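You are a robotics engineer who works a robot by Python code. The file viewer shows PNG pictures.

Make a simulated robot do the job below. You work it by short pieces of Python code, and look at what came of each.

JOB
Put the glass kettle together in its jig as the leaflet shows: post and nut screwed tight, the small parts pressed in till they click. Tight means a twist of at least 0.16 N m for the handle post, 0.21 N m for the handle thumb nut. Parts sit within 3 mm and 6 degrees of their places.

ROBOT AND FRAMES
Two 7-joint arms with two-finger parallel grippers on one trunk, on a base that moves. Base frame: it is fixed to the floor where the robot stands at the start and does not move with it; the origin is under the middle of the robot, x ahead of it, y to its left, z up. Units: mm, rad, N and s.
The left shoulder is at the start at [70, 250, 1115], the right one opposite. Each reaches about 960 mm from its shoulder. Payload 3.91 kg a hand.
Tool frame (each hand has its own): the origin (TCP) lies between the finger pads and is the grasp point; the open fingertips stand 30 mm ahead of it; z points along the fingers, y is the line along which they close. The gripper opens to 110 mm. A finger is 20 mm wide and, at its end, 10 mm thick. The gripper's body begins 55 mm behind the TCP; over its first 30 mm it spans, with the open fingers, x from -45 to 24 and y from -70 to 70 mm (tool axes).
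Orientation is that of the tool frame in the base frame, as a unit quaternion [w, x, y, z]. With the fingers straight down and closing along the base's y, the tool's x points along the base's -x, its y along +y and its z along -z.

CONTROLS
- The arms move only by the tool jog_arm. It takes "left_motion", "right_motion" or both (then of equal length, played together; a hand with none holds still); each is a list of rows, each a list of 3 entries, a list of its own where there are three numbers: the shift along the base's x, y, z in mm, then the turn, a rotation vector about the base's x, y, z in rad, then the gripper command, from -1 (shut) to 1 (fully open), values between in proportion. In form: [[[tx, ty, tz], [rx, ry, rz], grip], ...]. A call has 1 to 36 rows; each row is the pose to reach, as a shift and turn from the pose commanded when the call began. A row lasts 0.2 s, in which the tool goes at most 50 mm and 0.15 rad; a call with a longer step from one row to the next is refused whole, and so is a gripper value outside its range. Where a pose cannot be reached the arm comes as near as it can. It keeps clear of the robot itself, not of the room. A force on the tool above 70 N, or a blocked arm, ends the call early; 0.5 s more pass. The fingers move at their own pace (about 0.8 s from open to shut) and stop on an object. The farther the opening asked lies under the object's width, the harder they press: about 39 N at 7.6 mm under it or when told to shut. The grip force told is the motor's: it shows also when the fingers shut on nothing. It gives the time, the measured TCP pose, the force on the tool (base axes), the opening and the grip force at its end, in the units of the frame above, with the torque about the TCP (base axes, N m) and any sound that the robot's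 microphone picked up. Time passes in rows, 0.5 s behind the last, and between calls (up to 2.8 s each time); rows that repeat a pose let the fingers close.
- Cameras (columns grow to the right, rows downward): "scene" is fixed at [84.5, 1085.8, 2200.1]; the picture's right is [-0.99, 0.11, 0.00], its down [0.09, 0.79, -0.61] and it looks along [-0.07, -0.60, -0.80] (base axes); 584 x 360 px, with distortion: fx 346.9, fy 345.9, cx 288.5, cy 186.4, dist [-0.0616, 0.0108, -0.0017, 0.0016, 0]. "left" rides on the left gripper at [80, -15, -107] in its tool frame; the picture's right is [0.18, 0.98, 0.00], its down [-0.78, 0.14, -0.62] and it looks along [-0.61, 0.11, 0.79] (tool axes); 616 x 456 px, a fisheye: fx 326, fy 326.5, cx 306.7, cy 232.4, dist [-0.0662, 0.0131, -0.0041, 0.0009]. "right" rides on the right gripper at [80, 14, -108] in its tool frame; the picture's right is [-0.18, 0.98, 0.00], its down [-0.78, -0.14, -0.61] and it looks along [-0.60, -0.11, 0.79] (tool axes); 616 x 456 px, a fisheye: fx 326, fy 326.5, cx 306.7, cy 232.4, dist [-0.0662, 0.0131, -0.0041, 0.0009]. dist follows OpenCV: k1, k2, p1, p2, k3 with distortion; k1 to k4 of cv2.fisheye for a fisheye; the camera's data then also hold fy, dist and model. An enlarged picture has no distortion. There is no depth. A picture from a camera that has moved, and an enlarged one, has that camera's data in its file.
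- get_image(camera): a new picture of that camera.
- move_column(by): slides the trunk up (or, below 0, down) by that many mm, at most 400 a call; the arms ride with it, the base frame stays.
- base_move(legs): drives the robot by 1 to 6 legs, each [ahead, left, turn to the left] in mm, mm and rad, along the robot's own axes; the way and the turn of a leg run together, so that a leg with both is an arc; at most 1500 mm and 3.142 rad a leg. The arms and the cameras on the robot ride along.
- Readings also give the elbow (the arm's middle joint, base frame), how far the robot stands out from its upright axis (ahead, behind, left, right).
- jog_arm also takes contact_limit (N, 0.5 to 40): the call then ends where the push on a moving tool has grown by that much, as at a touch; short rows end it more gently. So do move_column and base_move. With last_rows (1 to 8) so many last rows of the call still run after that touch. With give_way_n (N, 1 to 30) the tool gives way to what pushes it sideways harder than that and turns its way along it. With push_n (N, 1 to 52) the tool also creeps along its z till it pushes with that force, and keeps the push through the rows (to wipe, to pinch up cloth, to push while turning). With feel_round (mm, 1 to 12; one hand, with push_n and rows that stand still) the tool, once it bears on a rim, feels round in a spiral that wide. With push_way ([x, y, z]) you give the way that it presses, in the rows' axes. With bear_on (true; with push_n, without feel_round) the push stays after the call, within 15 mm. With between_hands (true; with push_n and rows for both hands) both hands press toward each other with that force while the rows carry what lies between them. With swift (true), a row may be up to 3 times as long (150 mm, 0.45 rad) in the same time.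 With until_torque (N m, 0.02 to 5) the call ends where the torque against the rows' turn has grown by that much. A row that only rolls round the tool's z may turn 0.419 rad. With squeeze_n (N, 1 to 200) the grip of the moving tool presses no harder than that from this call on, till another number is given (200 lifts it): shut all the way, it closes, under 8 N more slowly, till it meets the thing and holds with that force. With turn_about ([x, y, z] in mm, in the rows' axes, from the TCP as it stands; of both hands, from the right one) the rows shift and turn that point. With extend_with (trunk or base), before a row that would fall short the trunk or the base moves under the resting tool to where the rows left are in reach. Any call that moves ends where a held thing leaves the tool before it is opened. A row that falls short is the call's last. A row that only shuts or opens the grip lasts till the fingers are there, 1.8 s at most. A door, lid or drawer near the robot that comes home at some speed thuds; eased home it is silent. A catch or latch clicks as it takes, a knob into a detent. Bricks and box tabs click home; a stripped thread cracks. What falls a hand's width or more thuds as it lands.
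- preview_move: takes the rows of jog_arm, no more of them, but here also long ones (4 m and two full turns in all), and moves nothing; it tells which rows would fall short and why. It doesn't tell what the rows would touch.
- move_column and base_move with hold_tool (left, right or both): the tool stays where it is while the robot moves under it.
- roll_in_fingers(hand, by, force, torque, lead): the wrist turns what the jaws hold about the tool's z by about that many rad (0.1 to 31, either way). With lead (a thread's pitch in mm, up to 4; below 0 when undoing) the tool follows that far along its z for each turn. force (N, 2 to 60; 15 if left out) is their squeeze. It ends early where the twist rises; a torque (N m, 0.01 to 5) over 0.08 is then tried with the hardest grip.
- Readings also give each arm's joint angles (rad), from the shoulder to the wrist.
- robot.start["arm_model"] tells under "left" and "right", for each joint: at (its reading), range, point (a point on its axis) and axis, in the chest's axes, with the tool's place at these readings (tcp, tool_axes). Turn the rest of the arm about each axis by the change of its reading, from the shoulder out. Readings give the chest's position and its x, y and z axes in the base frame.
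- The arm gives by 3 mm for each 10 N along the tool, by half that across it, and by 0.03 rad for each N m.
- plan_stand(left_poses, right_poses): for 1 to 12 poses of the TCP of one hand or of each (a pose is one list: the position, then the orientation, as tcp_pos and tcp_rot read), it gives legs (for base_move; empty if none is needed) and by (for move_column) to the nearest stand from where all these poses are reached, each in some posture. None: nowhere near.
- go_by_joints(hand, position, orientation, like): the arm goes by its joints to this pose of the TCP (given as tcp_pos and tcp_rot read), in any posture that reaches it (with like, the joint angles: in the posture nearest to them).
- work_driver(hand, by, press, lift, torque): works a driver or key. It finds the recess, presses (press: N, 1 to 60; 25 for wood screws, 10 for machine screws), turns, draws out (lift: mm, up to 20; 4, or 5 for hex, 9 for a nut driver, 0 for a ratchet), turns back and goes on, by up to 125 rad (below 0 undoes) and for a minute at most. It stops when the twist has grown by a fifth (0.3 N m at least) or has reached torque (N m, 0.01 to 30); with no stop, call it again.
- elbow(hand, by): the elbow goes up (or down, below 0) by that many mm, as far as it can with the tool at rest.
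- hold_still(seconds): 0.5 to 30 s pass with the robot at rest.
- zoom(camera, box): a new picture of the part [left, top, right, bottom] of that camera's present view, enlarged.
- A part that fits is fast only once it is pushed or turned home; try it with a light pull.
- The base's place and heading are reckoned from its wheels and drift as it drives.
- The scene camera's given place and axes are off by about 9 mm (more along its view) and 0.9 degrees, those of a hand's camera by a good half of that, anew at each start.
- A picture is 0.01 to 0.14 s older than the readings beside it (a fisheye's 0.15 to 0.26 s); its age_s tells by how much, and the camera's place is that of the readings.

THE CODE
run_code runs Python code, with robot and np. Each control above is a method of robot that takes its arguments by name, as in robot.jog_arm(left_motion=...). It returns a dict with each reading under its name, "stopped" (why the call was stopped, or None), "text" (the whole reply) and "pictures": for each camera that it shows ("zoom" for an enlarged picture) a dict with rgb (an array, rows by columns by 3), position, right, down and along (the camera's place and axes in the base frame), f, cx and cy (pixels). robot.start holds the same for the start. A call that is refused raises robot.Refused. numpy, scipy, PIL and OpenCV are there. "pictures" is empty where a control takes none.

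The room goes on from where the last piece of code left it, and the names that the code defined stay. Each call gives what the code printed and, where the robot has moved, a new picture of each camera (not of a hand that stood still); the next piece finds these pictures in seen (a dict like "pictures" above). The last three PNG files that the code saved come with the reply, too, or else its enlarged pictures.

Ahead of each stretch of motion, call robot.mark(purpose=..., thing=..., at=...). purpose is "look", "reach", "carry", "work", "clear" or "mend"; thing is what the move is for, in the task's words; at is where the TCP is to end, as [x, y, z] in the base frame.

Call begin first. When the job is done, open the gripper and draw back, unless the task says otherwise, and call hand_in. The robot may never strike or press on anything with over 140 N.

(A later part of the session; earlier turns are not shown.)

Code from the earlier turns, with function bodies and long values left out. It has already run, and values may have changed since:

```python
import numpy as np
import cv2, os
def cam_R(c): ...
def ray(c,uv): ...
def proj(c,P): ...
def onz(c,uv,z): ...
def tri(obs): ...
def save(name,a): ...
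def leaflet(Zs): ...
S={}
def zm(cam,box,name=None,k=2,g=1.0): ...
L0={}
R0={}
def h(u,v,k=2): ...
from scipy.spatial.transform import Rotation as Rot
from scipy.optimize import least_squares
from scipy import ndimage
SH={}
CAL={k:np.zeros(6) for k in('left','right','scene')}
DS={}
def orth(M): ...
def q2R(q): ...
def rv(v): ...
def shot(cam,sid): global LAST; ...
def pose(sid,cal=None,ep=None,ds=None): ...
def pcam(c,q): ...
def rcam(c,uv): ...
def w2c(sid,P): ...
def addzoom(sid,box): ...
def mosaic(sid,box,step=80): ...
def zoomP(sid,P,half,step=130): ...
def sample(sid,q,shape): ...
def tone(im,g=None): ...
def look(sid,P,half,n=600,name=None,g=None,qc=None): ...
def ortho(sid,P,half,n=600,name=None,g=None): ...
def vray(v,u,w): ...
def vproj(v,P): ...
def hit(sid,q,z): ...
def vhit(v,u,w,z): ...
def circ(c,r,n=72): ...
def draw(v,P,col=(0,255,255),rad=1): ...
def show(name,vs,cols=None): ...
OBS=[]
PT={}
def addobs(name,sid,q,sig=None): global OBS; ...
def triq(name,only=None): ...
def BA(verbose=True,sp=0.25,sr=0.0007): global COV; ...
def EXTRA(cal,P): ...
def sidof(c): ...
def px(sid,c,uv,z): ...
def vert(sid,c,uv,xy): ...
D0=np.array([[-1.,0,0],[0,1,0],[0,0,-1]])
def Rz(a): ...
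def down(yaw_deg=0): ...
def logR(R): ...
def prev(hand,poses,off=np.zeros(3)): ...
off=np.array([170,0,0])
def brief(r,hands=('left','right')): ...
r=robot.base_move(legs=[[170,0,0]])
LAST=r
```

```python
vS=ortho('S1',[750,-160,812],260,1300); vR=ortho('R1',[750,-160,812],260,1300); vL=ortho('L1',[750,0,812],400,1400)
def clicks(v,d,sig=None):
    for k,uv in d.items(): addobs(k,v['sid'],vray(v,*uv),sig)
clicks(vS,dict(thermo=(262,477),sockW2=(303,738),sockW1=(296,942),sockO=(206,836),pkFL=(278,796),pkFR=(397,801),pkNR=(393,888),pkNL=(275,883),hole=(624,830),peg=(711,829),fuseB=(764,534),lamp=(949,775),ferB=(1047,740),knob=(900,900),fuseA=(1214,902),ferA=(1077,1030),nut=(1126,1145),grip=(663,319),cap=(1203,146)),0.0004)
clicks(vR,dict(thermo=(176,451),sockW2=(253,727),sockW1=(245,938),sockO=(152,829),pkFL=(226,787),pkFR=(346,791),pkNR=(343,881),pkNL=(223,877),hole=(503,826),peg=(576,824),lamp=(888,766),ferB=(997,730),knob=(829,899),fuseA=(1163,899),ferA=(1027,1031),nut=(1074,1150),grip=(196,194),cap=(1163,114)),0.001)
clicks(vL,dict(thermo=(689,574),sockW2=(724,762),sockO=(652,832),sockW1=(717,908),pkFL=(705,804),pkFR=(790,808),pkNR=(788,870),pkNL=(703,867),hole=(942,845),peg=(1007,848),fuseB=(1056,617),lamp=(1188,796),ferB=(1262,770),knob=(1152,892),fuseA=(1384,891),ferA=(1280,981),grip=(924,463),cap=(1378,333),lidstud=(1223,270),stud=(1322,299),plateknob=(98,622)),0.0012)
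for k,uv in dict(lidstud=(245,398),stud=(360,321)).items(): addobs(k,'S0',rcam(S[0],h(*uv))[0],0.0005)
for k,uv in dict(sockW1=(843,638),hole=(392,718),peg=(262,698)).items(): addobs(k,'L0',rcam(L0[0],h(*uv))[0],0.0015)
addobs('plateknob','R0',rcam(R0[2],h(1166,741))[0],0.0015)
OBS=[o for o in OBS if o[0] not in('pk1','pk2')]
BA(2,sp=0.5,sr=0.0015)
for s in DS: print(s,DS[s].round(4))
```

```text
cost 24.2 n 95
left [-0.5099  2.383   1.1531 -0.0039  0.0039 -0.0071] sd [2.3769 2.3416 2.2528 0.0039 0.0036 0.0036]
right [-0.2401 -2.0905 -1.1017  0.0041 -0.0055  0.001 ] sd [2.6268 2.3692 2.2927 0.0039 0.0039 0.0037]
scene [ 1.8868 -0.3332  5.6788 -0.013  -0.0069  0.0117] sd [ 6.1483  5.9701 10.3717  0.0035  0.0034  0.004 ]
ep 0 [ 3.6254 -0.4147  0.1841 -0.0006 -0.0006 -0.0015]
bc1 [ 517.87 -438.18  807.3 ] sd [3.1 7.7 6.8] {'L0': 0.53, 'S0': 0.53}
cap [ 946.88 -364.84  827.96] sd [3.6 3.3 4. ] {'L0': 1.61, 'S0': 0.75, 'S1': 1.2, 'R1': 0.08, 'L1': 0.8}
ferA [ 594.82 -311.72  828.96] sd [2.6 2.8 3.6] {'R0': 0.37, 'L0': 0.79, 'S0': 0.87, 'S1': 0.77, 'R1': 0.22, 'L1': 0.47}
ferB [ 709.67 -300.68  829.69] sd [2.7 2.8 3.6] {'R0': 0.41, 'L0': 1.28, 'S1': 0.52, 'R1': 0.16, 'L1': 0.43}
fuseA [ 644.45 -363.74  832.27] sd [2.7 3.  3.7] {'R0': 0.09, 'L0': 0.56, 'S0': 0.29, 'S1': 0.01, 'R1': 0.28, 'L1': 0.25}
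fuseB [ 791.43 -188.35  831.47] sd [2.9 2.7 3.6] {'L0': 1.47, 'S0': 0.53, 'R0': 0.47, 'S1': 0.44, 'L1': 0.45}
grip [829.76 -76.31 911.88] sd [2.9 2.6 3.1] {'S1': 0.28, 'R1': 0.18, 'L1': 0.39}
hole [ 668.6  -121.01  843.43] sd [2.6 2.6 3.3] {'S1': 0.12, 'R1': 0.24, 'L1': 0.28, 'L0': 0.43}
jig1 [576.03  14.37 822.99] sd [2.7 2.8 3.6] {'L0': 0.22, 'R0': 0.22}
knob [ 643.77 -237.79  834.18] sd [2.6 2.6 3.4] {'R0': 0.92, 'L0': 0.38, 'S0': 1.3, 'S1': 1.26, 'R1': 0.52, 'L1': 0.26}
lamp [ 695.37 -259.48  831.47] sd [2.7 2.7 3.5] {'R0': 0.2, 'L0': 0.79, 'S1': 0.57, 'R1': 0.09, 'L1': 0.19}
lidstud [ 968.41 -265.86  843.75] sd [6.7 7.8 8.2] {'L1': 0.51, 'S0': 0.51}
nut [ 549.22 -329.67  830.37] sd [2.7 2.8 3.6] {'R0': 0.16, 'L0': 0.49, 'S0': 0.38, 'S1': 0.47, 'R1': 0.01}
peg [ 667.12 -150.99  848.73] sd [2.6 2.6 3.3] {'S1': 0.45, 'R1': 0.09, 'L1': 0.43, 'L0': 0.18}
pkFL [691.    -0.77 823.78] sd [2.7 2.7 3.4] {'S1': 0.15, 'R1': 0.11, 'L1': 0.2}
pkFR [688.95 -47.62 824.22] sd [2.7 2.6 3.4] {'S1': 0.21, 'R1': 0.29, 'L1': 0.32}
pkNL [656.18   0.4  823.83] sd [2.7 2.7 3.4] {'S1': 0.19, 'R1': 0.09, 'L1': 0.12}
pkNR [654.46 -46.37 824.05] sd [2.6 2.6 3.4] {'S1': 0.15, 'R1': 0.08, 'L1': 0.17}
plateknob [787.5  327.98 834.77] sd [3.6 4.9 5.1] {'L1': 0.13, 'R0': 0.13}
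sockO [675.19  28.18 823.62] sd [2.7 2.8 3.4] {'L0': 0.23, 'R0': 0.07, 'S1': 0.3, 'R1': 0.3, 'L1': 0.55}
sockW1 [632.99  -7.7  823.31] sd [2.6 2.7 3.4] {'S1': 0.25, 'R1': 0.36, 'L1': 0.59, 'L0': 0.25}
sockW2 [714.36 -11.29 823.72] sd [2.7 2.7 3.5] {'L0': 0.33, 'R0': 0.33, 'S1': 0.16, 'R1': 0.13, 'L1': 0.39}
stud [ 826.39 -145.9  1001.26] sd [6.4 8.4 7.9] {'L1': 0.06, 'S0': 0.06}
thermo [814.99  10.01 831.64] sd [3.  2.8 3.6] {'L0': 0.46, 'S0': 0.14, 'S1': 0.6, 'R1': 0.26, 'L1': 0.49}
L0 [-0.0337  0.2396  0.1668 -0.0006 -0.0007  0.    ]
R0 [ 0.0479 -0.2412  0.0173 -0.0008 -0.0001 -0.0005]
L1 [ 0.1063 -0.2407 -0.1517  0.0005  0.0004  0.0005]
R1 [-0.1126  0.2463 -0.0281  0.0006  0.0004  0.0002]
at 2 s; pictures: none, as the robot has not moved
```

```python
for sid in('L0','L1','R0','R1'):
    s=SH[sid]; hd=s['cam']; p=np.array(s['rd'][hd+'_tcp_pos']); R=q2R(s['rd'][hd+'_tcp_rot'])
    print(sid,s['rd'][hd+'_tcp_pos'],s['rd'][hd+'_tcp_rot'],(R.T@(s['p']-p)).round(2)); print((R.T@s['R']).round(4).T.ravel())
r=robot.get_image(camera='left'); print(r['text'], r.keys()); print(r['pictures']['left']['position'],SH['L1']['p'])
print(robot.start['pictures']['left']['position'],SH['L0']['p'])
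mosaic('L1',[85,135,200,260],70); mosaic('L1',[400,175,500,300],70)
mosaic('R1',[110,190,215,320],70); mosaic('R1',[415,150,530,280],70)
def toolpose(sid):
    s=SH[sid]; hd=s['cam']; return np.array(s['rd'][hd+'_tcp_pos']),q2R(s['rd'][hd+'_tcp_rot'])
def padview(sid,y,n=640,name=None):
    p,R=toolpose(sid); k=0.1
    gx,gy=np.meshgrid(np.arange(400)-200,np.arange(900))
    T=np.stack([gx*k,np.full(gx.shape,y),40-gy*k],-1).reshape(-1,3)
    im=sample(sid,w2c(sid,T@R.T+p),gx.shape)
    return (255*np.clip(im/70,0,1)**0.8).astype(np.uint8)
show('a',[padview('L1',-55),padview('L1',55),padview('R1',-55),padview('R1',55)])
```

```text
L0 [571.3, 83.3, 1089.0] [-0.002, 0.0, 1.0, 0.0] [  80.43  -13.1  -107.08]
[ 0.1796  0.9837 -0.0005 -0.7731  0.1408 -0.6185 -0.6083  0.1114  0.7858]
L1 [745.3, 83.5, 1088.6] [-0.002, 0.001, 1.0, 0.0] [  80.71  -14.76 -108.58]
[ 0.1785  0.9839 -0.0013 -0.7739  0.1396 -0.6177 -0.6076  0.1112  0.7864]
R0 [449.3, -365.1, 1089.2] [0.0, -0.001, 1.0, 0.0] [  81.17   15.36 -104.7 ]
[-0.1802  0.9836 -0.0015 -0.7748 -0.1429 -0.6158 -0.6059 -0.1098  0.7879]
R1 [621.6, -365.7, 1087.7] [-0.001, 0.0, 1.0, 0.001] [  80.01   13.41 -106.61]
[-0.18    0.9837 -0.0012 -0.775  -0.1425 -0.6157 -0.6058 -0.1098  0.788 ]
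taken dict_keys(['stopped', 'text', 'taken', 'pictures'])
[ 665.    68.9 1197.5] [ 665.    68.9 1197.5]
[ 491.3   70.2 1196.4] [ 491.3   70.2 1196.4]
at 2 s; pictures: a.png
```

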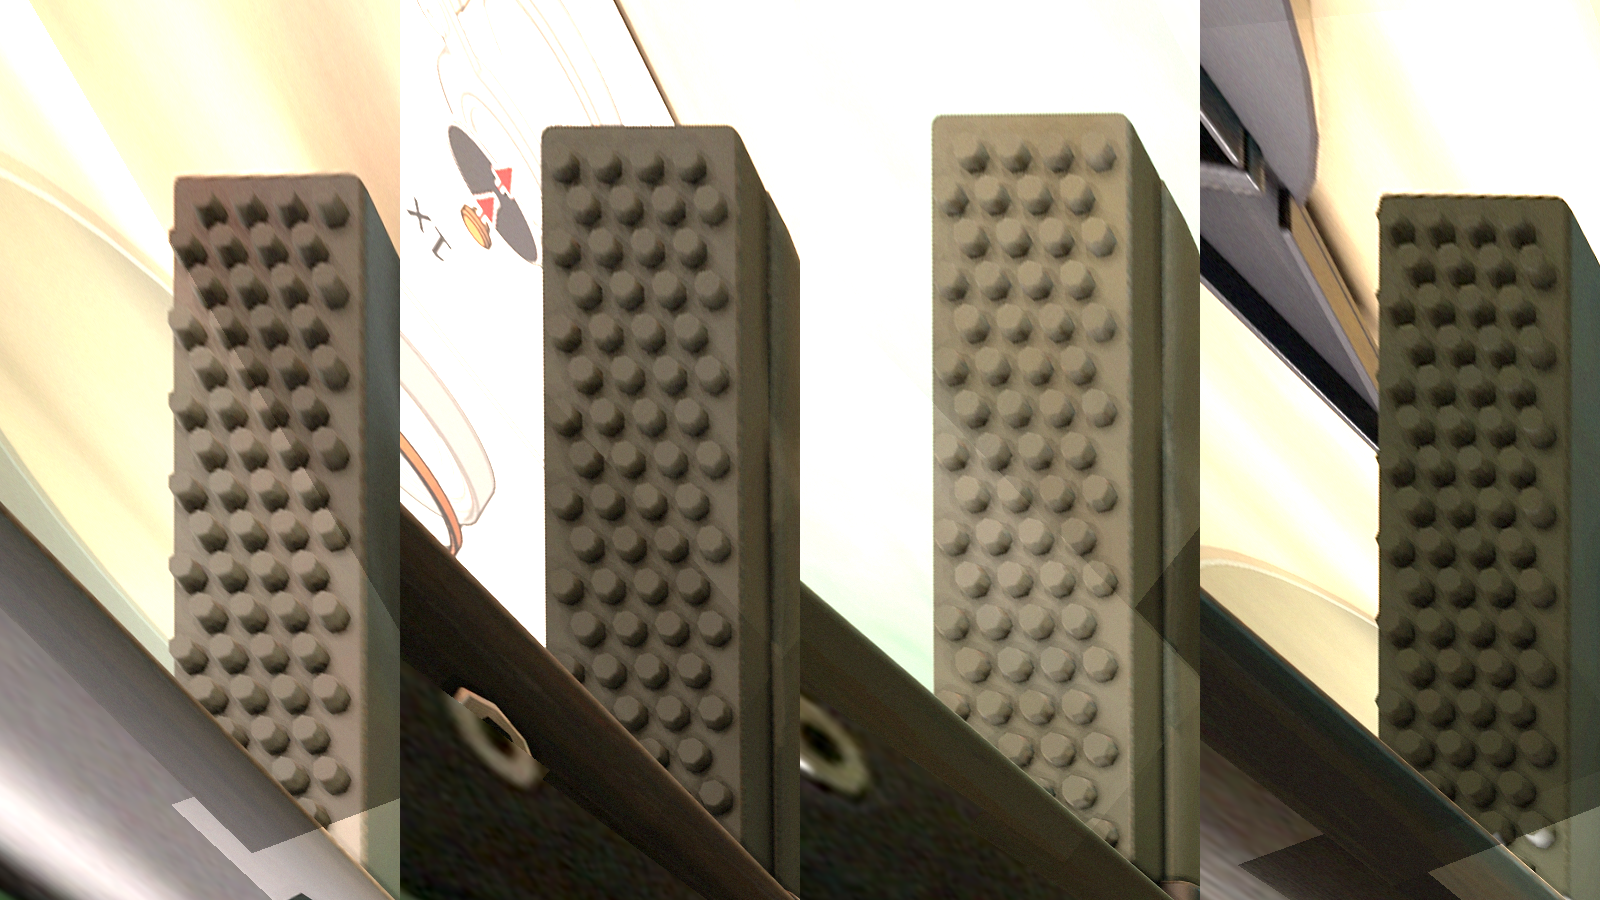

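```python
def mount(sg):
    az=0.1805; tl=0.6647
    right=np.array([sg*np.sin(az),np.cos(az),0]); rad=np.array([np.cos(az),-sg*np.sin(az),0])
    along=-np.sin(tl)*rad+np.cos(tl)*np.array([0,0,1.])
    return np.array([80,-sg*14.6,-107.4]),np.stack([right,np.cross(along,right),along],1)
MT={'left':mount(1),'right':mount(-1)}
print(MT['left'][1].T.round(4))
def fixshot(sid):
    s=SH[sid]; hd=s['cam']
    if hd=='scene' or 'Rt' in s: return
    T0,Rc0=MT[hd]; s['Rt']=s['R']@Rc0.T; s['pc']=s['p'].copy()
    s['pt']=0.5*(s['p']-s['Rt']@T0)+0.5*np.array(s['rd'][hd+'_tcp_pos'])
    s['p']=s['pt']+s['Rt']@T0
for s in SH: fixshot(s)
def camT(hd,cal=None):
    c=(cal or CAL)[hd]; T0,Rc0=MT[hd]; return T0+Rc0@c[:3],Rc0@rv(c[3:])
def toolpose(sid):
    p,R=pose(sid); T,Rc=camT(SH[sid]['cam']); Rt=R@Rc.T; return p-Rt@T,Rt
PV={}
def padview(sid,y,k=0.05,W_=520,H_=1300,gain=70):
    T,Rc=camT(SH[sid]['cam'])
    gx,gy=np.meshgrid(np.arange(W_)-W_/2,np.arange(H_))
    x0=0
    P=np.stack([x0+gx*k,np.full(gx.shape,y),33-gy*k],-1).reshape(-1,3)
    q=(P-T)@Rc; PV[(sid,np.sign(y))]=q.reshape(H_,W_,3)
    im=sample(sid,q,gx.shape)
    return (255*np.clip(im/gain,0,1)**0.8).astype(np.uint8)
# rough edges from the last picture
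PAD=[]
def oldray(sid,y,u,v):
    s=SH[sid]; hd=s['cam']; p=np.array(s['rd'][hd+'_tcp_pos']); R=q2R(s['rd'][hd+'_tcp_rot'])
    keep=s['p']; s['p']=s['pc']; q=w2c(sid,R@np.array([(u-200)*.1,y,40-.1*v])+p)[0]; s['p']=keep; return q/np.linalg.norm(q)
for sid,y,o,le,tp,re in [('L1',-55,0,[(174,200),(174,450),(174,620)],[(200,177),(340,175)],[(361,200),(361,500),(361,800)]),
    ('L1',55,400,[(543,150),(544,400),(546,620)],[(560,126),(720,126)],[(737,150),(737,500),(738,800)]),
    ('R1',-55,800,[(933,140),(934,400),(935,670)],[(950,115),(1110,114)],[(1130,140),(1131,500),(1132,800)]),
    ('R1',55,1200,[(1380,230),(1380,400),(1379,670)],[(1400,196),(1550,198)],[(1566,230),(1565,500),(1565,800)])]:
    for kind,L in(('x-',le),('z',tp),('x+',re)):
        for u,v in L: PAD.append((SH[sid]['cam'],np.sign(y),55.05,kind,oldray(sid,y,u-o,v)))
def padres(cal,dl,hw):
    out=[]
    for hd,sg,w2,kind,q in PAD:
        T,Rc=camT(hd,cal); d=Rc@q; P=T+d*(sg*(w2+dl)-T[1])/d[1]
        out.append({'x-':P[0]+hw,'x+':P[0]-hw,'z':P[2]-30}[kind])
    return np.array(out)
def f(x):
    cal=dict(left=x[:6],right=x[6:12])
    return np.r_[padres(cal,x[12],x[13])/0.1,x[:12]/np.array([3,3,3,.006,.006,.006]*2),(x[12]-.7)/1,(x[13]-10)/.5]
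res=least_squares(f,np.r_[np.zeros(12),.7,10]); print(res.x.round(4),res.cost); print(np.sqrt(np.diag(np.linalg.inv(res.jac.T@res.jac))).round(4))
CAL['left']=res.x[:6]; CAL['right']=res.x[6:12]; dl=res.x[12]
show('a',[padview('L1',-55-dl),padview('L1',55+dl),padview('R1',-55-dl),padview('R1',55+dl)])
```

```text
[[ 0.1795  0.9838  0.    ]
 [-0.7743  0.1413 -0.6168]
 [-0.6068  0.1107  0.7871]]
[-1.0294  4.733   2.1676 -0.0032  0.0064 -0.0053 -1.9467 -0.8834  1.8042  0.0069 -0.0037 -0.0027  1.5765  9.8607] 10.893210688067867
[0.2    0.3101 1.6323 0.0012 0.0012 0.0005 0.1916 0.2603 1.6361 0.0012 0.0011 0.0006 0.5919 0.105 ]
at 2 s; pictures: none, as the robot has not moved
```

View /workdir/runs/start0/a.png

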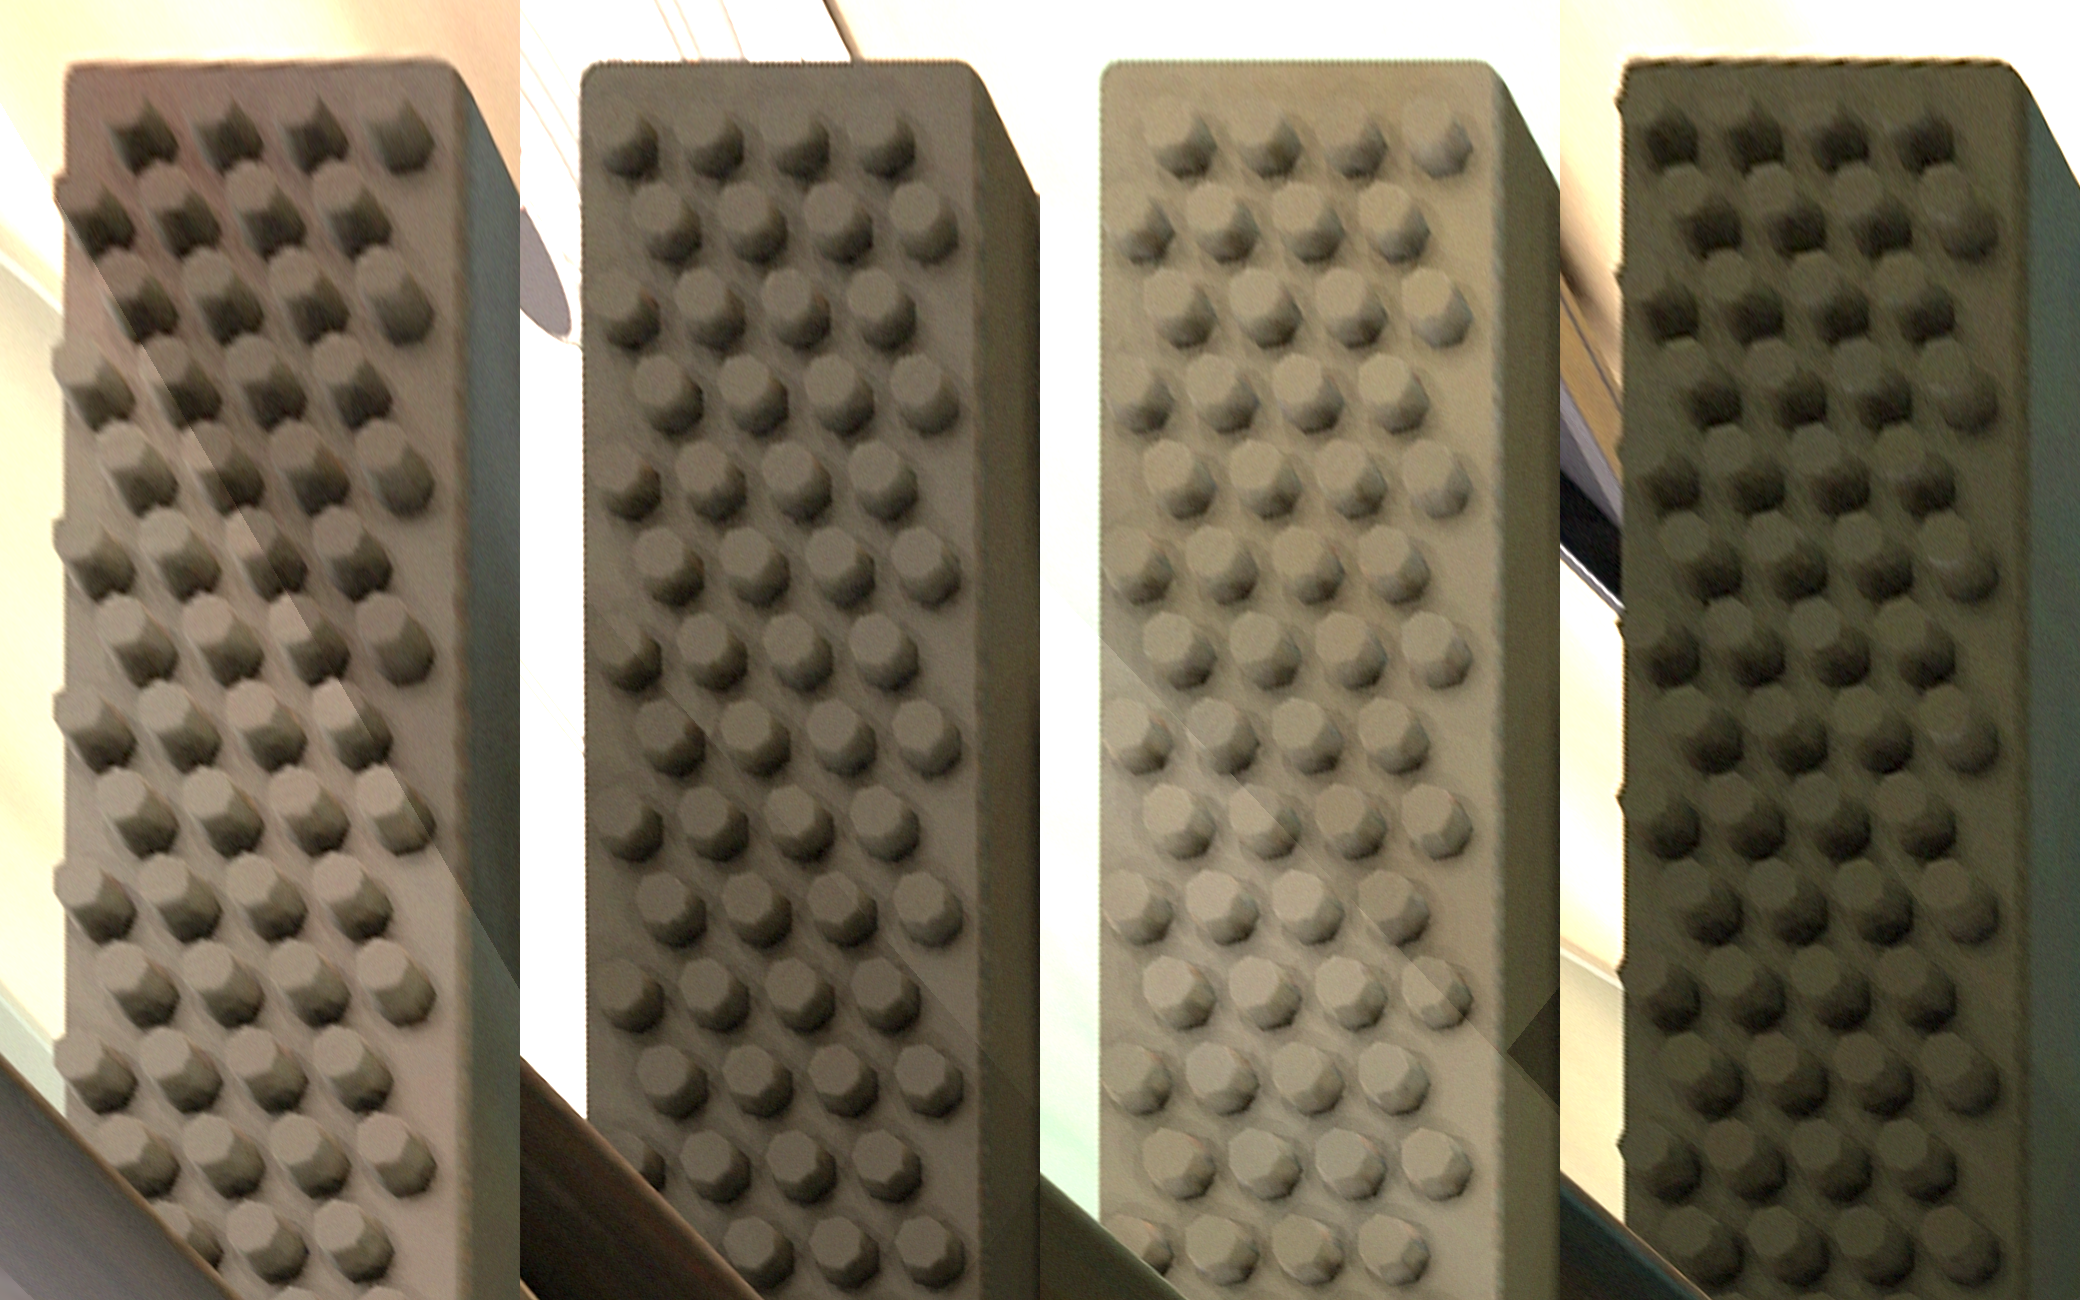

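```python
PADP=[0.7,9.85]
def EXTRA(cal,P): return padres(cal,*PADP)/0.15
BA(1,sp=0.6,sr=0.001)
def fitc(sid,c,r,dc=2.0,dr=1.5,pol=0,angs=None,name=None,k=None,add=None,rfix=False):
    "circle on the plane z=c[2]; pol +1: brighter outside"
    c=np.array(c,float); half=r+dr+dc+2; k=k or max(0.05,half/350); n=int(2*half/k)//2*2; k=2*half/n
    gx,gy=np.meshgrid(np.arange(n)-n/2,np.arange(n)-n/2)
    Wp=np.stack([c[0]-gy*k,c[1]-gx*k,np.full(gx.shape,c[2])],-1).reshape(-1,3)
    im=np.log(np.maximum(sample(sid,w2c(sid,Wp),(n,n)),0)+12)
    p,_=pose(sid); sm=max(0.8,np.linalg.norm(p-c)/1500/k*0.7)
    Gx=np.stack([-ndimage.gaussian_filter(im[...,i],sm,order=(1,0)) for i in range(3)],-1)
    Gy=np.stack([-ndimage.gaussian_filter(im[...,i],sm,order=(0,1)) for i in range(3)],-1)
    a=np.radians(np.arange(0,360,3.) if angs is None else np.concatenate([np.arange(a0,a1,2.) for a0,a1 in angs]))
    ca,sa=np.cos(a),np.sin(a)
    def score(X):
        X=np.atleast_2d(X); x=X[:,0:1]+X[:,2:3]*ca; y=X[:,1:2]+X[:,2:3]*sa
        u=(n/2-y/k).astype(np.float32); v=(n/2-x/k).astype(np.float32); out=[]
        for i in range(0,len(X),20000):
            g=cv2.remap(Gx,u[i:i+20000],v[i:i+20000],cv2.INTER_LINEAR)*ca[:,None]+cv2.remap(Gy,u[i:i+20000],v[i:i+20000],cv2.INTER_LINEAR)*sa[:,None]
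            g=np.linalg.norm(g,axis=-1) if pol==0 else np.maximum(pol*g.sum(-1),0)
            out.append(np.sqrt(g).mean(1))
        return np.concatenate(out)
    st=max(k*sm*0.7,dc/20)
    g=np.stack(np.meshgrid(np.arange(-dc,dc+1e-6,st),np.arange(-dc,dc+1e-6,st),[r] if rfix else r+np.arange(-dr,dr+1e-6,st)),-1).reshape(-1,3)
    b=g[score(g).argmax()]
    for it in range(2):
        o=np.linspace(-st,st,9); g=b+np.stack(np.meshgrid(o,o,[0] if rfix else o),-1).reshape(-1,3); b=g[score(g).argmax()]; st/=4
    C=c+[b[0],b[1],0]
    if add: addobs(add,sid,w2c(sid,C)[0],0.0003 if SH[sid]['cam']=='scene' else 0.0006)
    return C,b[2]
def fitv(sid,c,r,half=None,n=450,**kw):
    C,R_=fitc(sid,c,r,**kw); v=ortho(sid,C,half or r*1.25+4,n); draw(v,circ(C,R_,36)); 
    print(sid,C.round(2),'r %.2f'%R_); v['C']=C; v['r']=R_; return v
addobs('rim','S1',vray(vS,366,805)); addobs('rim','R1',vray(vR,166,800)); addobs('rim','L1',vray(vL,735,835),0.002)
P,e=triq('rim'); print(P,e, np.linalg.norm(vhit(vS,562,805,P[2])-P))
show('b',[fitv(s,P,74.5,n=700,half=85,add='rim') for s in('S1','R1','L1','L0')],2)
print(triq('rim'))
```

```text
cost 42.4 n 95
left [-1.2241  4.2582  4.6014 -0.0038  0.0077 -0.0061] sd [0.2237 0.2046 0.0686 0.0015 0.0014 0.0007]
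right [-1.6581 -1.3696  4.2385  0.0056 -0.0053 -0.0015] sd [0.2095 0.1955 0.066  0.0014 0.0013 0.0007]
scene [ 4.1935  0.0375 -1.4941 -0.0143 -0.0075  0.0098] sd [4.4943 4.8206 4.8085 0.0024 0.0025 0.0022]
ep 0 [ 2.1074 -0.1514  0.067  -0.0006 -0.0004 -0.0014]
[677.0585865   -9.56483116 850.22277562] {'S1': 0.05, 'R1': 0.02, 'L1': 0.05} 76.53177090310291
S1 [677.31  -9.2  850.22] r 76.15
R1 [677.2   -8.86 850.22] r 76.16
L1 [676.96  -9.44 850.22] r 75.30
L0 [678.94  -9.25 850.22] r 75.70
(array([677.38026635,  -9.10523962, 850.84837873]), {'S1': 0.4, 'R1': 0.43, 'L1': 0.47, 'L0': 1.1})
at 2 s; pictures: b.png
```

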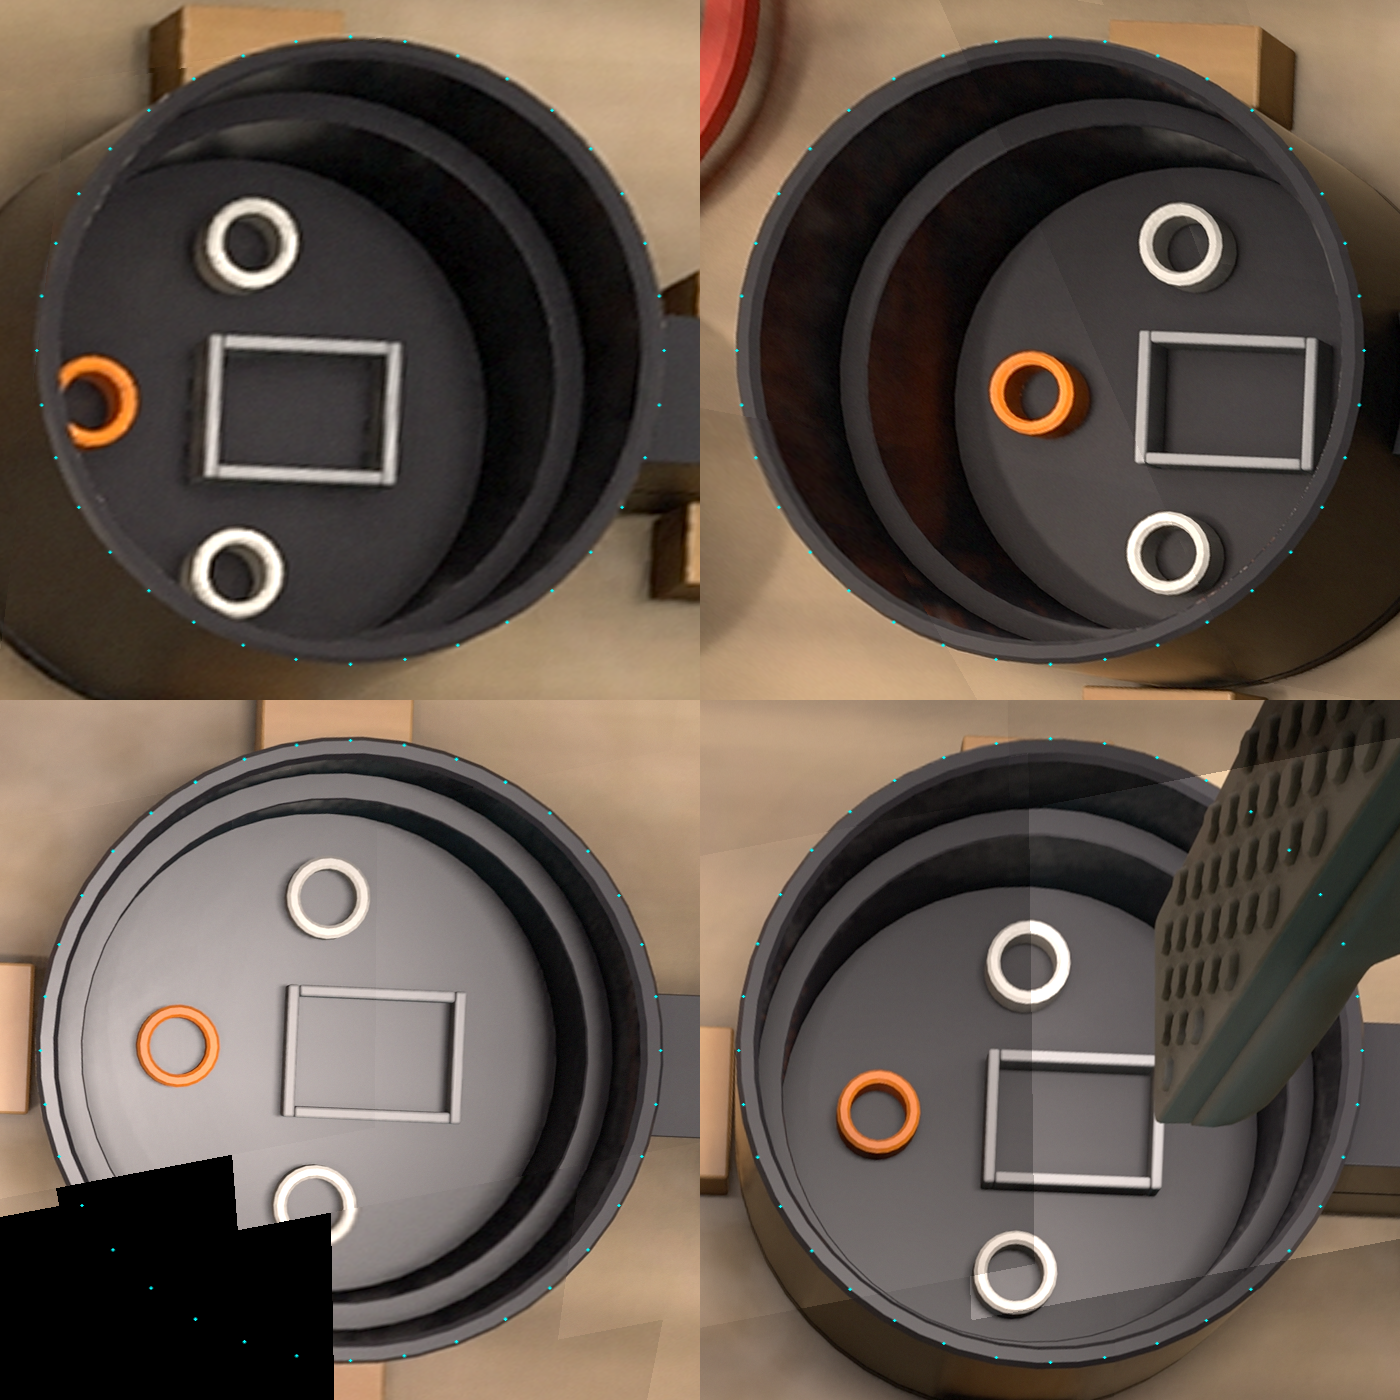

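```python
def multi(name,c,r,sids,half=None,n=280,**kw):
    vs=[]
    for s in sids:
        try: C,R_=fitc(s,c,r,add=name,**kw)
        except Exception as e: print(s,e); continue
        v=ortho(s,C,half or r*1.25+4,n); draw(v,circ(C,R_,24)); v['C']=C; v['r']=R_; vs.append(v)
    P,e=triq(name)
    rs=[round(v['r']*(pose(v['sid'])[0][2]-P[2])/(pose(v['sid'])[0][2]-c[2]),2) for v in vs]
    print(name,P.round(2),'r',rs,e); return vs
V=[]
V+=multi('sockO',PT['sockO'],10.5,['S1','R1','L1','L0','R0'],dr=1,dc=1.5,pol=-1)
V+=multi('sockW2',PT['sockW2'],10.5,['S1','R1','L1','L0','R0'],dr=1,dc=1.5,pol=-1)
V+=multi('lamp',PT['lamp'],6,['S1','R1','L1','L0','R0'],dr=1,dc=1.5,pol=-1)
V+=multi('fuseA',PT['fuseA'],6,['S1','R1','L1','L0','R0'],dr=1,dc=1.5)
V+=multi('thermo',PT['thermo'],8.5,['S1','R1','L1','L0','S0'],dr=1,dc=1.5)
show('c',V,5)
```

```text
sockO [678.94  28.73 818.3 ] r [np.float64(10.51), np.float64(11.05), np.float64(10.2), np.float64(10.22), np.float64(11.07)] {'S1': 0.31, 'R1': 0.44, 'L1': 0.31, 'L0': 0.77, 'R0': 0.24}
sockW2 [718.34 -10.85 818.12] r [np.float64(11.15), np.float64(11.08), np.float64(10.77), np.float64(11.09), np.float64(11.13)] {'S1': 0.1, 'R1': 0.21, 'L1': 0.49, 'L0': 0.64, 'R0': 0.29}
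lamp [ 699.78 -260.6   826.05] r [np.float64(6.98), np.float64(5.01), np.float64(5.88), np.float64(5.71), np.float64(4.83)] {'S1': 0.31, 'R1': 0.17, 'L1': 0.61, 'L0': 1.0, 'R0': 0.29}
fuseA [ 648.53 -365.25  827.09] r [np.float64(7.2), np.float64(5.95), np.float64(6.38), np.float64(6.38), np.float64(6.34)] {'S0': 0.66, 'S1': 0.74, 'R1': 0.19, 'L1': 0.36, 'L0': 1.07, 'R0': 0.62}
thermo [819.91  10.73 826.4 ] r [np.float64(8.0), np.float64(8.62), np.float64(8.73), np.float64(8.75), np.float64(7.92)] {'S1': 0.32, 'R1': 0.39, 'L1': 0.19, 'L0': 0.71, 'S0': 0.21}
at 2 s; pictures: c.png
```

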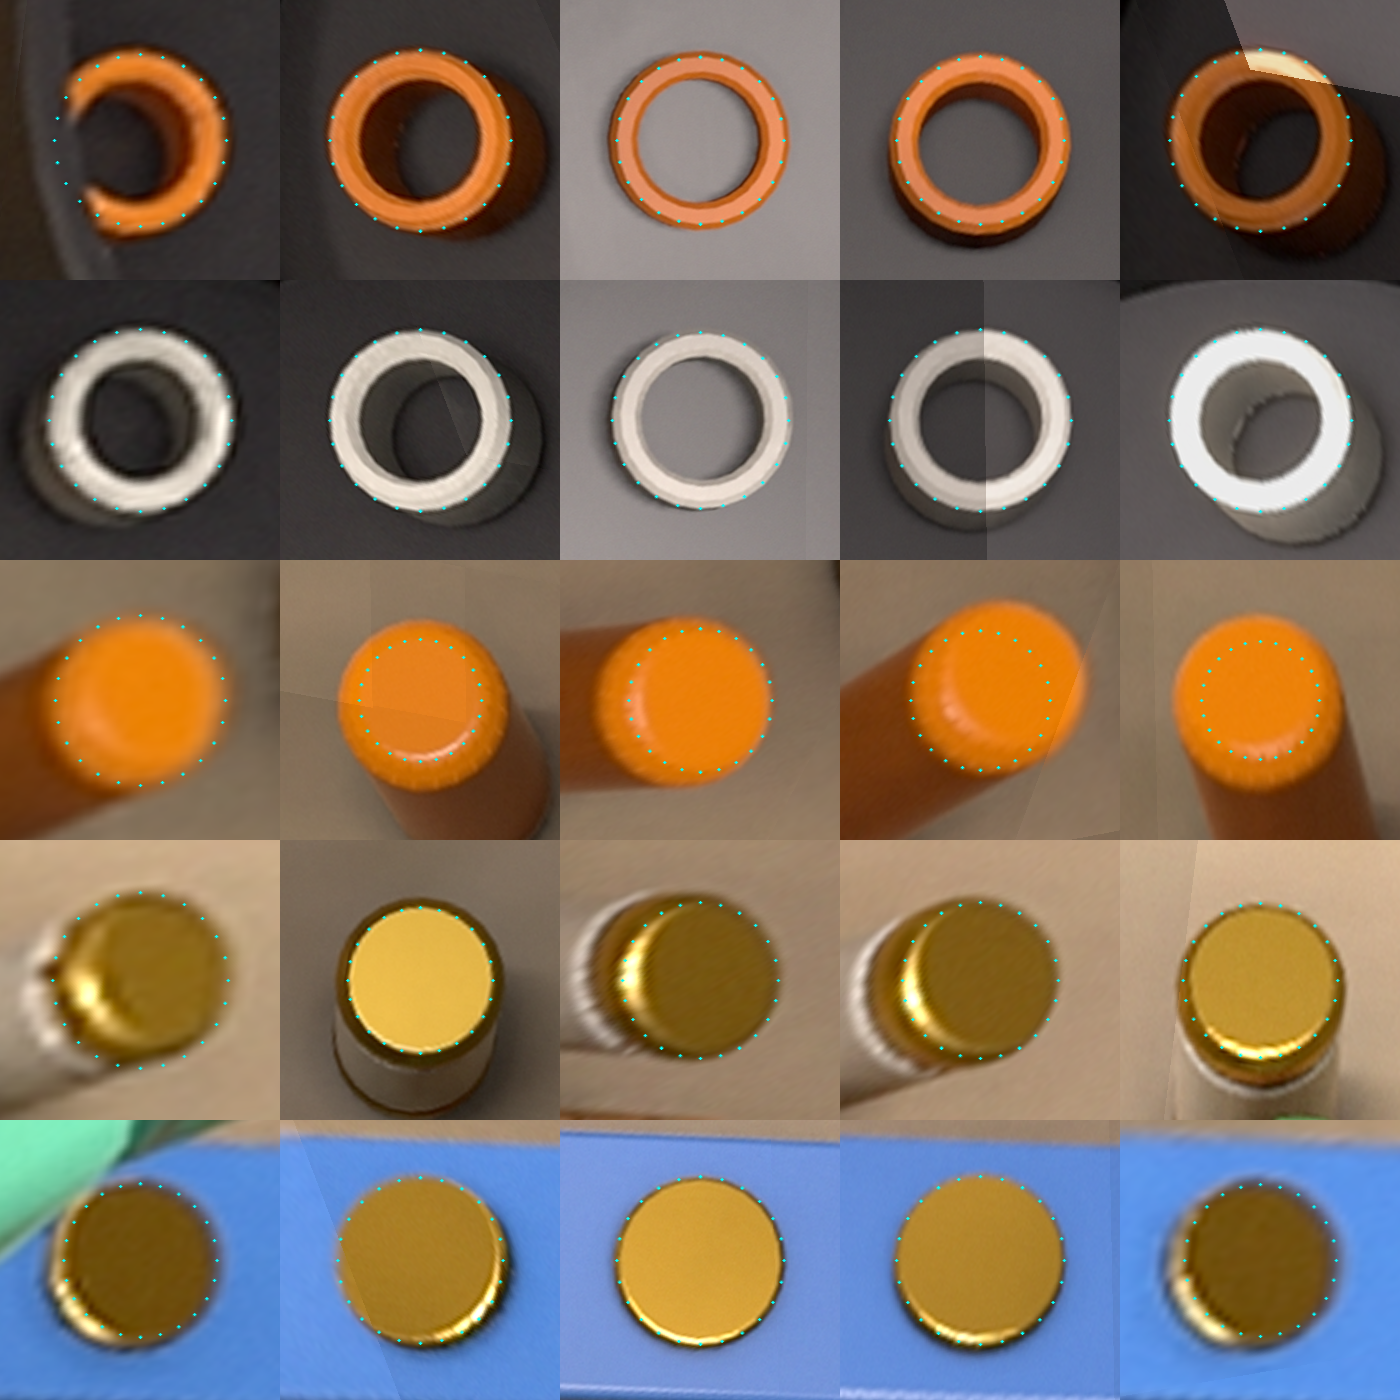

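```python
BA(1,sp=0.6,sr=0.001)
for k in PT: print(k,PT[k].round(1),end='; ')
CMD={}
for hd,sid in(('left','L1'),('right','R1')):
    p,R=toolpose(sid); CMD[hd]=dict(p=p.copy(),R=D0.copy(),g=1.0,seg=0)
def G(w): return float(np.clip(w/55-1,-1,1))
def path(hand,wps,sm=2.0,start=None):
    "wps: (p,R or None,opening or None,mm per row)"
    c=start or CMD[hand]; p,R,g=c['p'],c['R'],c['g']; dt=0.02
    Ps=[p];Rs=[np.zeros(3)];Gs=[g]; Q=[Rot.from_matrix(R).as_quat()]
    for w in wps:
        w=list(w)+[None]*(4-len(w))
        p1=p if w[0] is None else np.array(w[0],float); R1=R if w[1] is None else w[1]; g1=g if w[2] is None else G(w[2]); v=w[3] or 42
        dr=logR(R1@R.T); T=max(np.linalg.norm(p1-p)/v,np.linalg.norm(dr)/0.135,0.3); n=int(np.ceil(T/dt))
        s=np.arange(1,n+1)/n
        Ps+=list(p+s[:,None]*(p1-p)); Gs+=list(g+s*(g1-g)); Q+=list((Rot.from_rotvec(s[:,None]*dr)*Rot.from_matrix(R)).as_quat())
        p,R,g=p1,R1,g1
    Q=np.array(Q)
    for i in range(1,len(Q)):
        if Q[i]@Q[i-1]<0: Q[i]*=-1
    X=np.c_[np.array(Ps),Q,Gs]; m=max(1,int(sm/dt))
    X=np.vstack([np.repeat(X[:1],m,0),X,np.repeat(X[-1:],m,0)])
    X=np.stack([np.convolve(X[:,i],np.ones(m)/m,'valid') for i in range(8)],1)
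    N=int(np.ceil(len(X)*dt)); idx=np.round(np.arange(1,N+1)/N*(len(X)-1)).astype(int)
    return [(x[:3],Rot.from_quat(x[3:7]).as_matrix(),float(np.clip(x[7],-1,1))) for x in X[idx]]
def torows(hand,tr):
    c=CMD[hand]; rows=[]; last=np.zeros(3)
    for p,R,g in tr:
        v=logR(R@c['R'].T); a=np.linalg.norm(v)
        if a>2:
            v2=v*(1-2*np.pi/a)
            if np.linalg.norm(v2-last)<np.linalg.norm(v-last): v=v2
        last=v; rows.append([np.round(p-c['p'],3).tolist(),np.round(v,5).tolist(),round(g,4)])
    return rows
LOG=[]
def resync(hand,r):
    CMD[hand]['p']=np.array(r[hand+'_tcp_pos'],float); CMD[hand]['R']=q2R(r[hand+'_tcp_rot']); CMD[hand]['seg']+=1
def run(left=None,right=None,quiet=False,**kw):
    global LAST
    T={k:list(v) for k,v in(('left',left),('right',right)) if v}
    N=max(len(v) for v in T.values())
    for k in T: T[k]+=[T[k][-1]]*(N-len(T[k]))
    for i in range(0,N,36):
        a={k+'_motion':torows(k,v[i:i+36]) for k,v in T.items()}
        r=robot.jog_arm(**a,**kw); LAST=r
        for k,v in T.items():
            p,R,g=v[i:i+36][-1]; CMD[k].update(p=p,R=R,g=g)
            e=np.array(r[k+'_tcp_pos'])-p; er=logR(q2R(r[k+'_tcp_rot'])@R.T); LOG.append((k,p,e,er,r['stopped']))
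            if not quiet: print(k,'rows',N,'meas-cmd',e.round(1),er.round(4))
            if r['stopped'] or any(x in kw for x in('push_n','give_way_n')): resync(k,r)
        if r['stopped']: break
    if not quiet: brief(r,T.keys())
    return r
def pv(left=None,right=None):
    T={k:list(v) for k,v in(('left',left),('right',right)) if v}
    N=max(len(v) for v in T.values())
    for k in T: T[k]+=[T[k][-1]]*(N-len(T[k]))
    idx=np.unique(np.round(np.linspace(0,N-1,min(N,36))).astype(int))
    r=robot.preview_move(**{k+'_motion':torows(k,[v[i] for i in idx]) for k,v in T.items()})
    print('preview',N,'rows:',r['text']); return 'every row is in reach' in r['text']
_shot=shot
def shot(cam,sid):
    _shot(cam,sid); fixshot(sid)
    if cam!='scene': SH[sid]['cmd']=dict(CMD[cam])
    return sid
YAW=-2.4
tl=path('left',[([815,12,960],down(90+YAW),46),([820,10.7,900],None,None,25)])
tr=path('right',[([650,-365,950],down(0),30),([650.5,-365.2,900],None,None,25)])
pv(tl,tr)
```

```text
cost 56.6 n 99
left [-1.2413  4.273   4.6064 -0.0036  0.0078 -0.0062] sd [0.2196 0.2021 0.0684 0.0015 0.0013 0.0006]
right [-1.6878 -1.3855  4.2371  0.0055 -0.0051 -0.0014] sd [0.2002 0.1927 0.0659 0.0014 0.0012 0.0006]
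scene [ 4.1553 -0.0559 -2.2974 -0.0139 -0.0073  0.0087] sd [4.2769 4.5196 4.4254 0.0022 0.0023 0.0021]
ep 0 [ 1.3876 -0.7966 -0.0062 -0.0006 -0.0004 -0.0004]
bc1 [ 520.8 -439.5  802.4]; cap [ 953.2 -366.2  821.6]; ferA [ 598.4 -313.2  823.3]; ferB [ 714.  -301.9  823.9]; fuseA [ 648.5 -365.3  827.4]; fuseB [ 796.1 -188.6  825.7]; jig1 [578.   14.7 817.9]; knob [ 647.5 -238.7  828.6]; lamp [ 699.6 -260.6  826.2]; nut [ 552.5 -331.4  824.9]; pk1 [653.    0.5 824.5]; pk2 [685.2  -0.6 825.4]; sockO [678.7  28.9 818.2]; sockW2 [718.  -10.7 818.2]; thermo [819.8  10.8 826.3]; grip [834.6 -76.  906.8]; hole [ 672.3 -121.3  837.9]; lidstud [ 975.5 -267.6  836.4]; peg [ 670.8 -151.4  843.3]; pkFL [694.7  -0.2 818.1]; pkFR [692.8 -47.3 818.6]; pkNL [659.7   1.  818.2]; pkNR [658.  -46.1 818.4]; plateknob [792.2 333.2 827.8]; sockW1 [636.2  -7.3 817.6]; stud [ 831.7 -146.6  996.5]; rim [677.1  -9.2 851. ]; preview 16 rows: every row is in reach
at 2 s; pictures: scene
```

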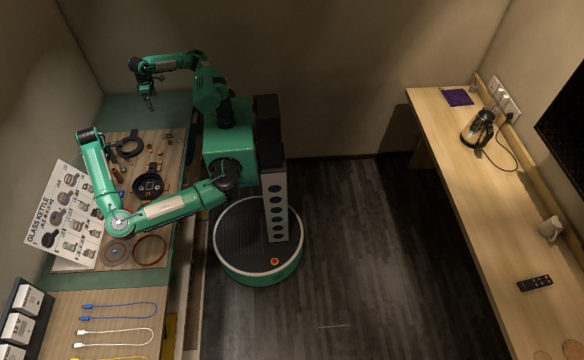

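```python
robot.mark(purpose='reach',thing='thermostat (left hand) and first fuse (right hand)',at=[820,11,846])
r=run(tl,tr)
shot('left','L2'); shot('right','R2')
zoomP('L2',PT['thermo'],30); zoomP('R2',PT['fuseA'],15)
for s in('L2','R2'):
    print(s,SH[s]['pt'].round(1),(SH[s]['pc']-SH[s]['p']).round(1),logR(SH[s]['Rt']@SH[s]['cmd']['R'].T).round(4))
print(r['text'])
```

```text
left rows 16 meas-cmd [-1.  -0.5  1.2] [ 0.0014 -0.0014 -0.0005]
right rows 16 meas-cmd [-0.5  1.   1.9] [0.002 0.002 0.   ]
t=6.9 stopped=None
 left p=[819.   10.2 901.2] F=[-0.3 -0.2  0.7] M=[ 0.01 -0.03  0.01] w=46.6 gf=0.1
 right p=[ 650.  -364.2  901.9] F=[-1.   0.  -0.4] M=[0.   0.03 0.  ] w=30.5 gf=0.0
  >> left joints allow a turn about the tool's z of: [2.443, -3.491] | right joints allow a turn about the tool's z of: [5.236, -0.698]
zoom pose differs 0.3036219525515097
zoom pose differs 1.1936593674801137
L2 [819.2  10.4 901.1] [ 0.2  0.2 -0.1] [-0.0007 -0.003  -0.0012]
R2 [ 649.  -363.8  901.5] [-1.   0.4 -0.4] [0.0032 0.0034 0.0003]
t: 6.9
left_tcp_pos: [819.0, 10.2, 901.2]
left_tcp_rot: [0.001, -0.692, 0.722, 0.0]
left_contact_force: [-0.3, -0.2, 0.7]
left_moment: [0.01, -0.03, 0.01]
left_grip_width: 46.6
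left_grip_force: 0.1
left_joint angles: [1.562, 0.269, -1.618, 1.386, -1.574, 1.518, -0.492]
left_elbow: [632.7, 332.9, 1113.5]
right_tcp_pos: [650.0, -364.2, 901.9]
right_tcp_rot: [-0.001, 0.0, 1.0, 0.001]
right_contact_force: [-1.0, 0.0, -0.4]
right_moment: [0.0, 0.03, 0.0]
right_grip_width: 30.5
right_grip_force: 0.0
right_joint angles: [1.297, 1.25, -1.316, 2.101, -1.649, 1.606, -2.302]
right_elbow: [384.3, -624.1, 1083.1]
left joints allow a turn about the tool's z of: [2.443, -3.491]
right joints allow a turn about the tool's z of: [5.236, -0.698]
trunk travel left (down, up): [-550.0, 390.0]
robot x, y, heading: [172.4, 0.0, -0.004]
stands out: [702.0, 290.0, 407.0, 702.0]
chest position: [178.5, -2.2, 1115.6]
chest axes: [[1.0, -0.0011, -0.0039], [0.0011, 1.0, 0.0013], [0.0039, -0.0013, 1.0]]
at 7 s; pictures: scene, right, left, 152_zoom.png, 153_zoom.png
```

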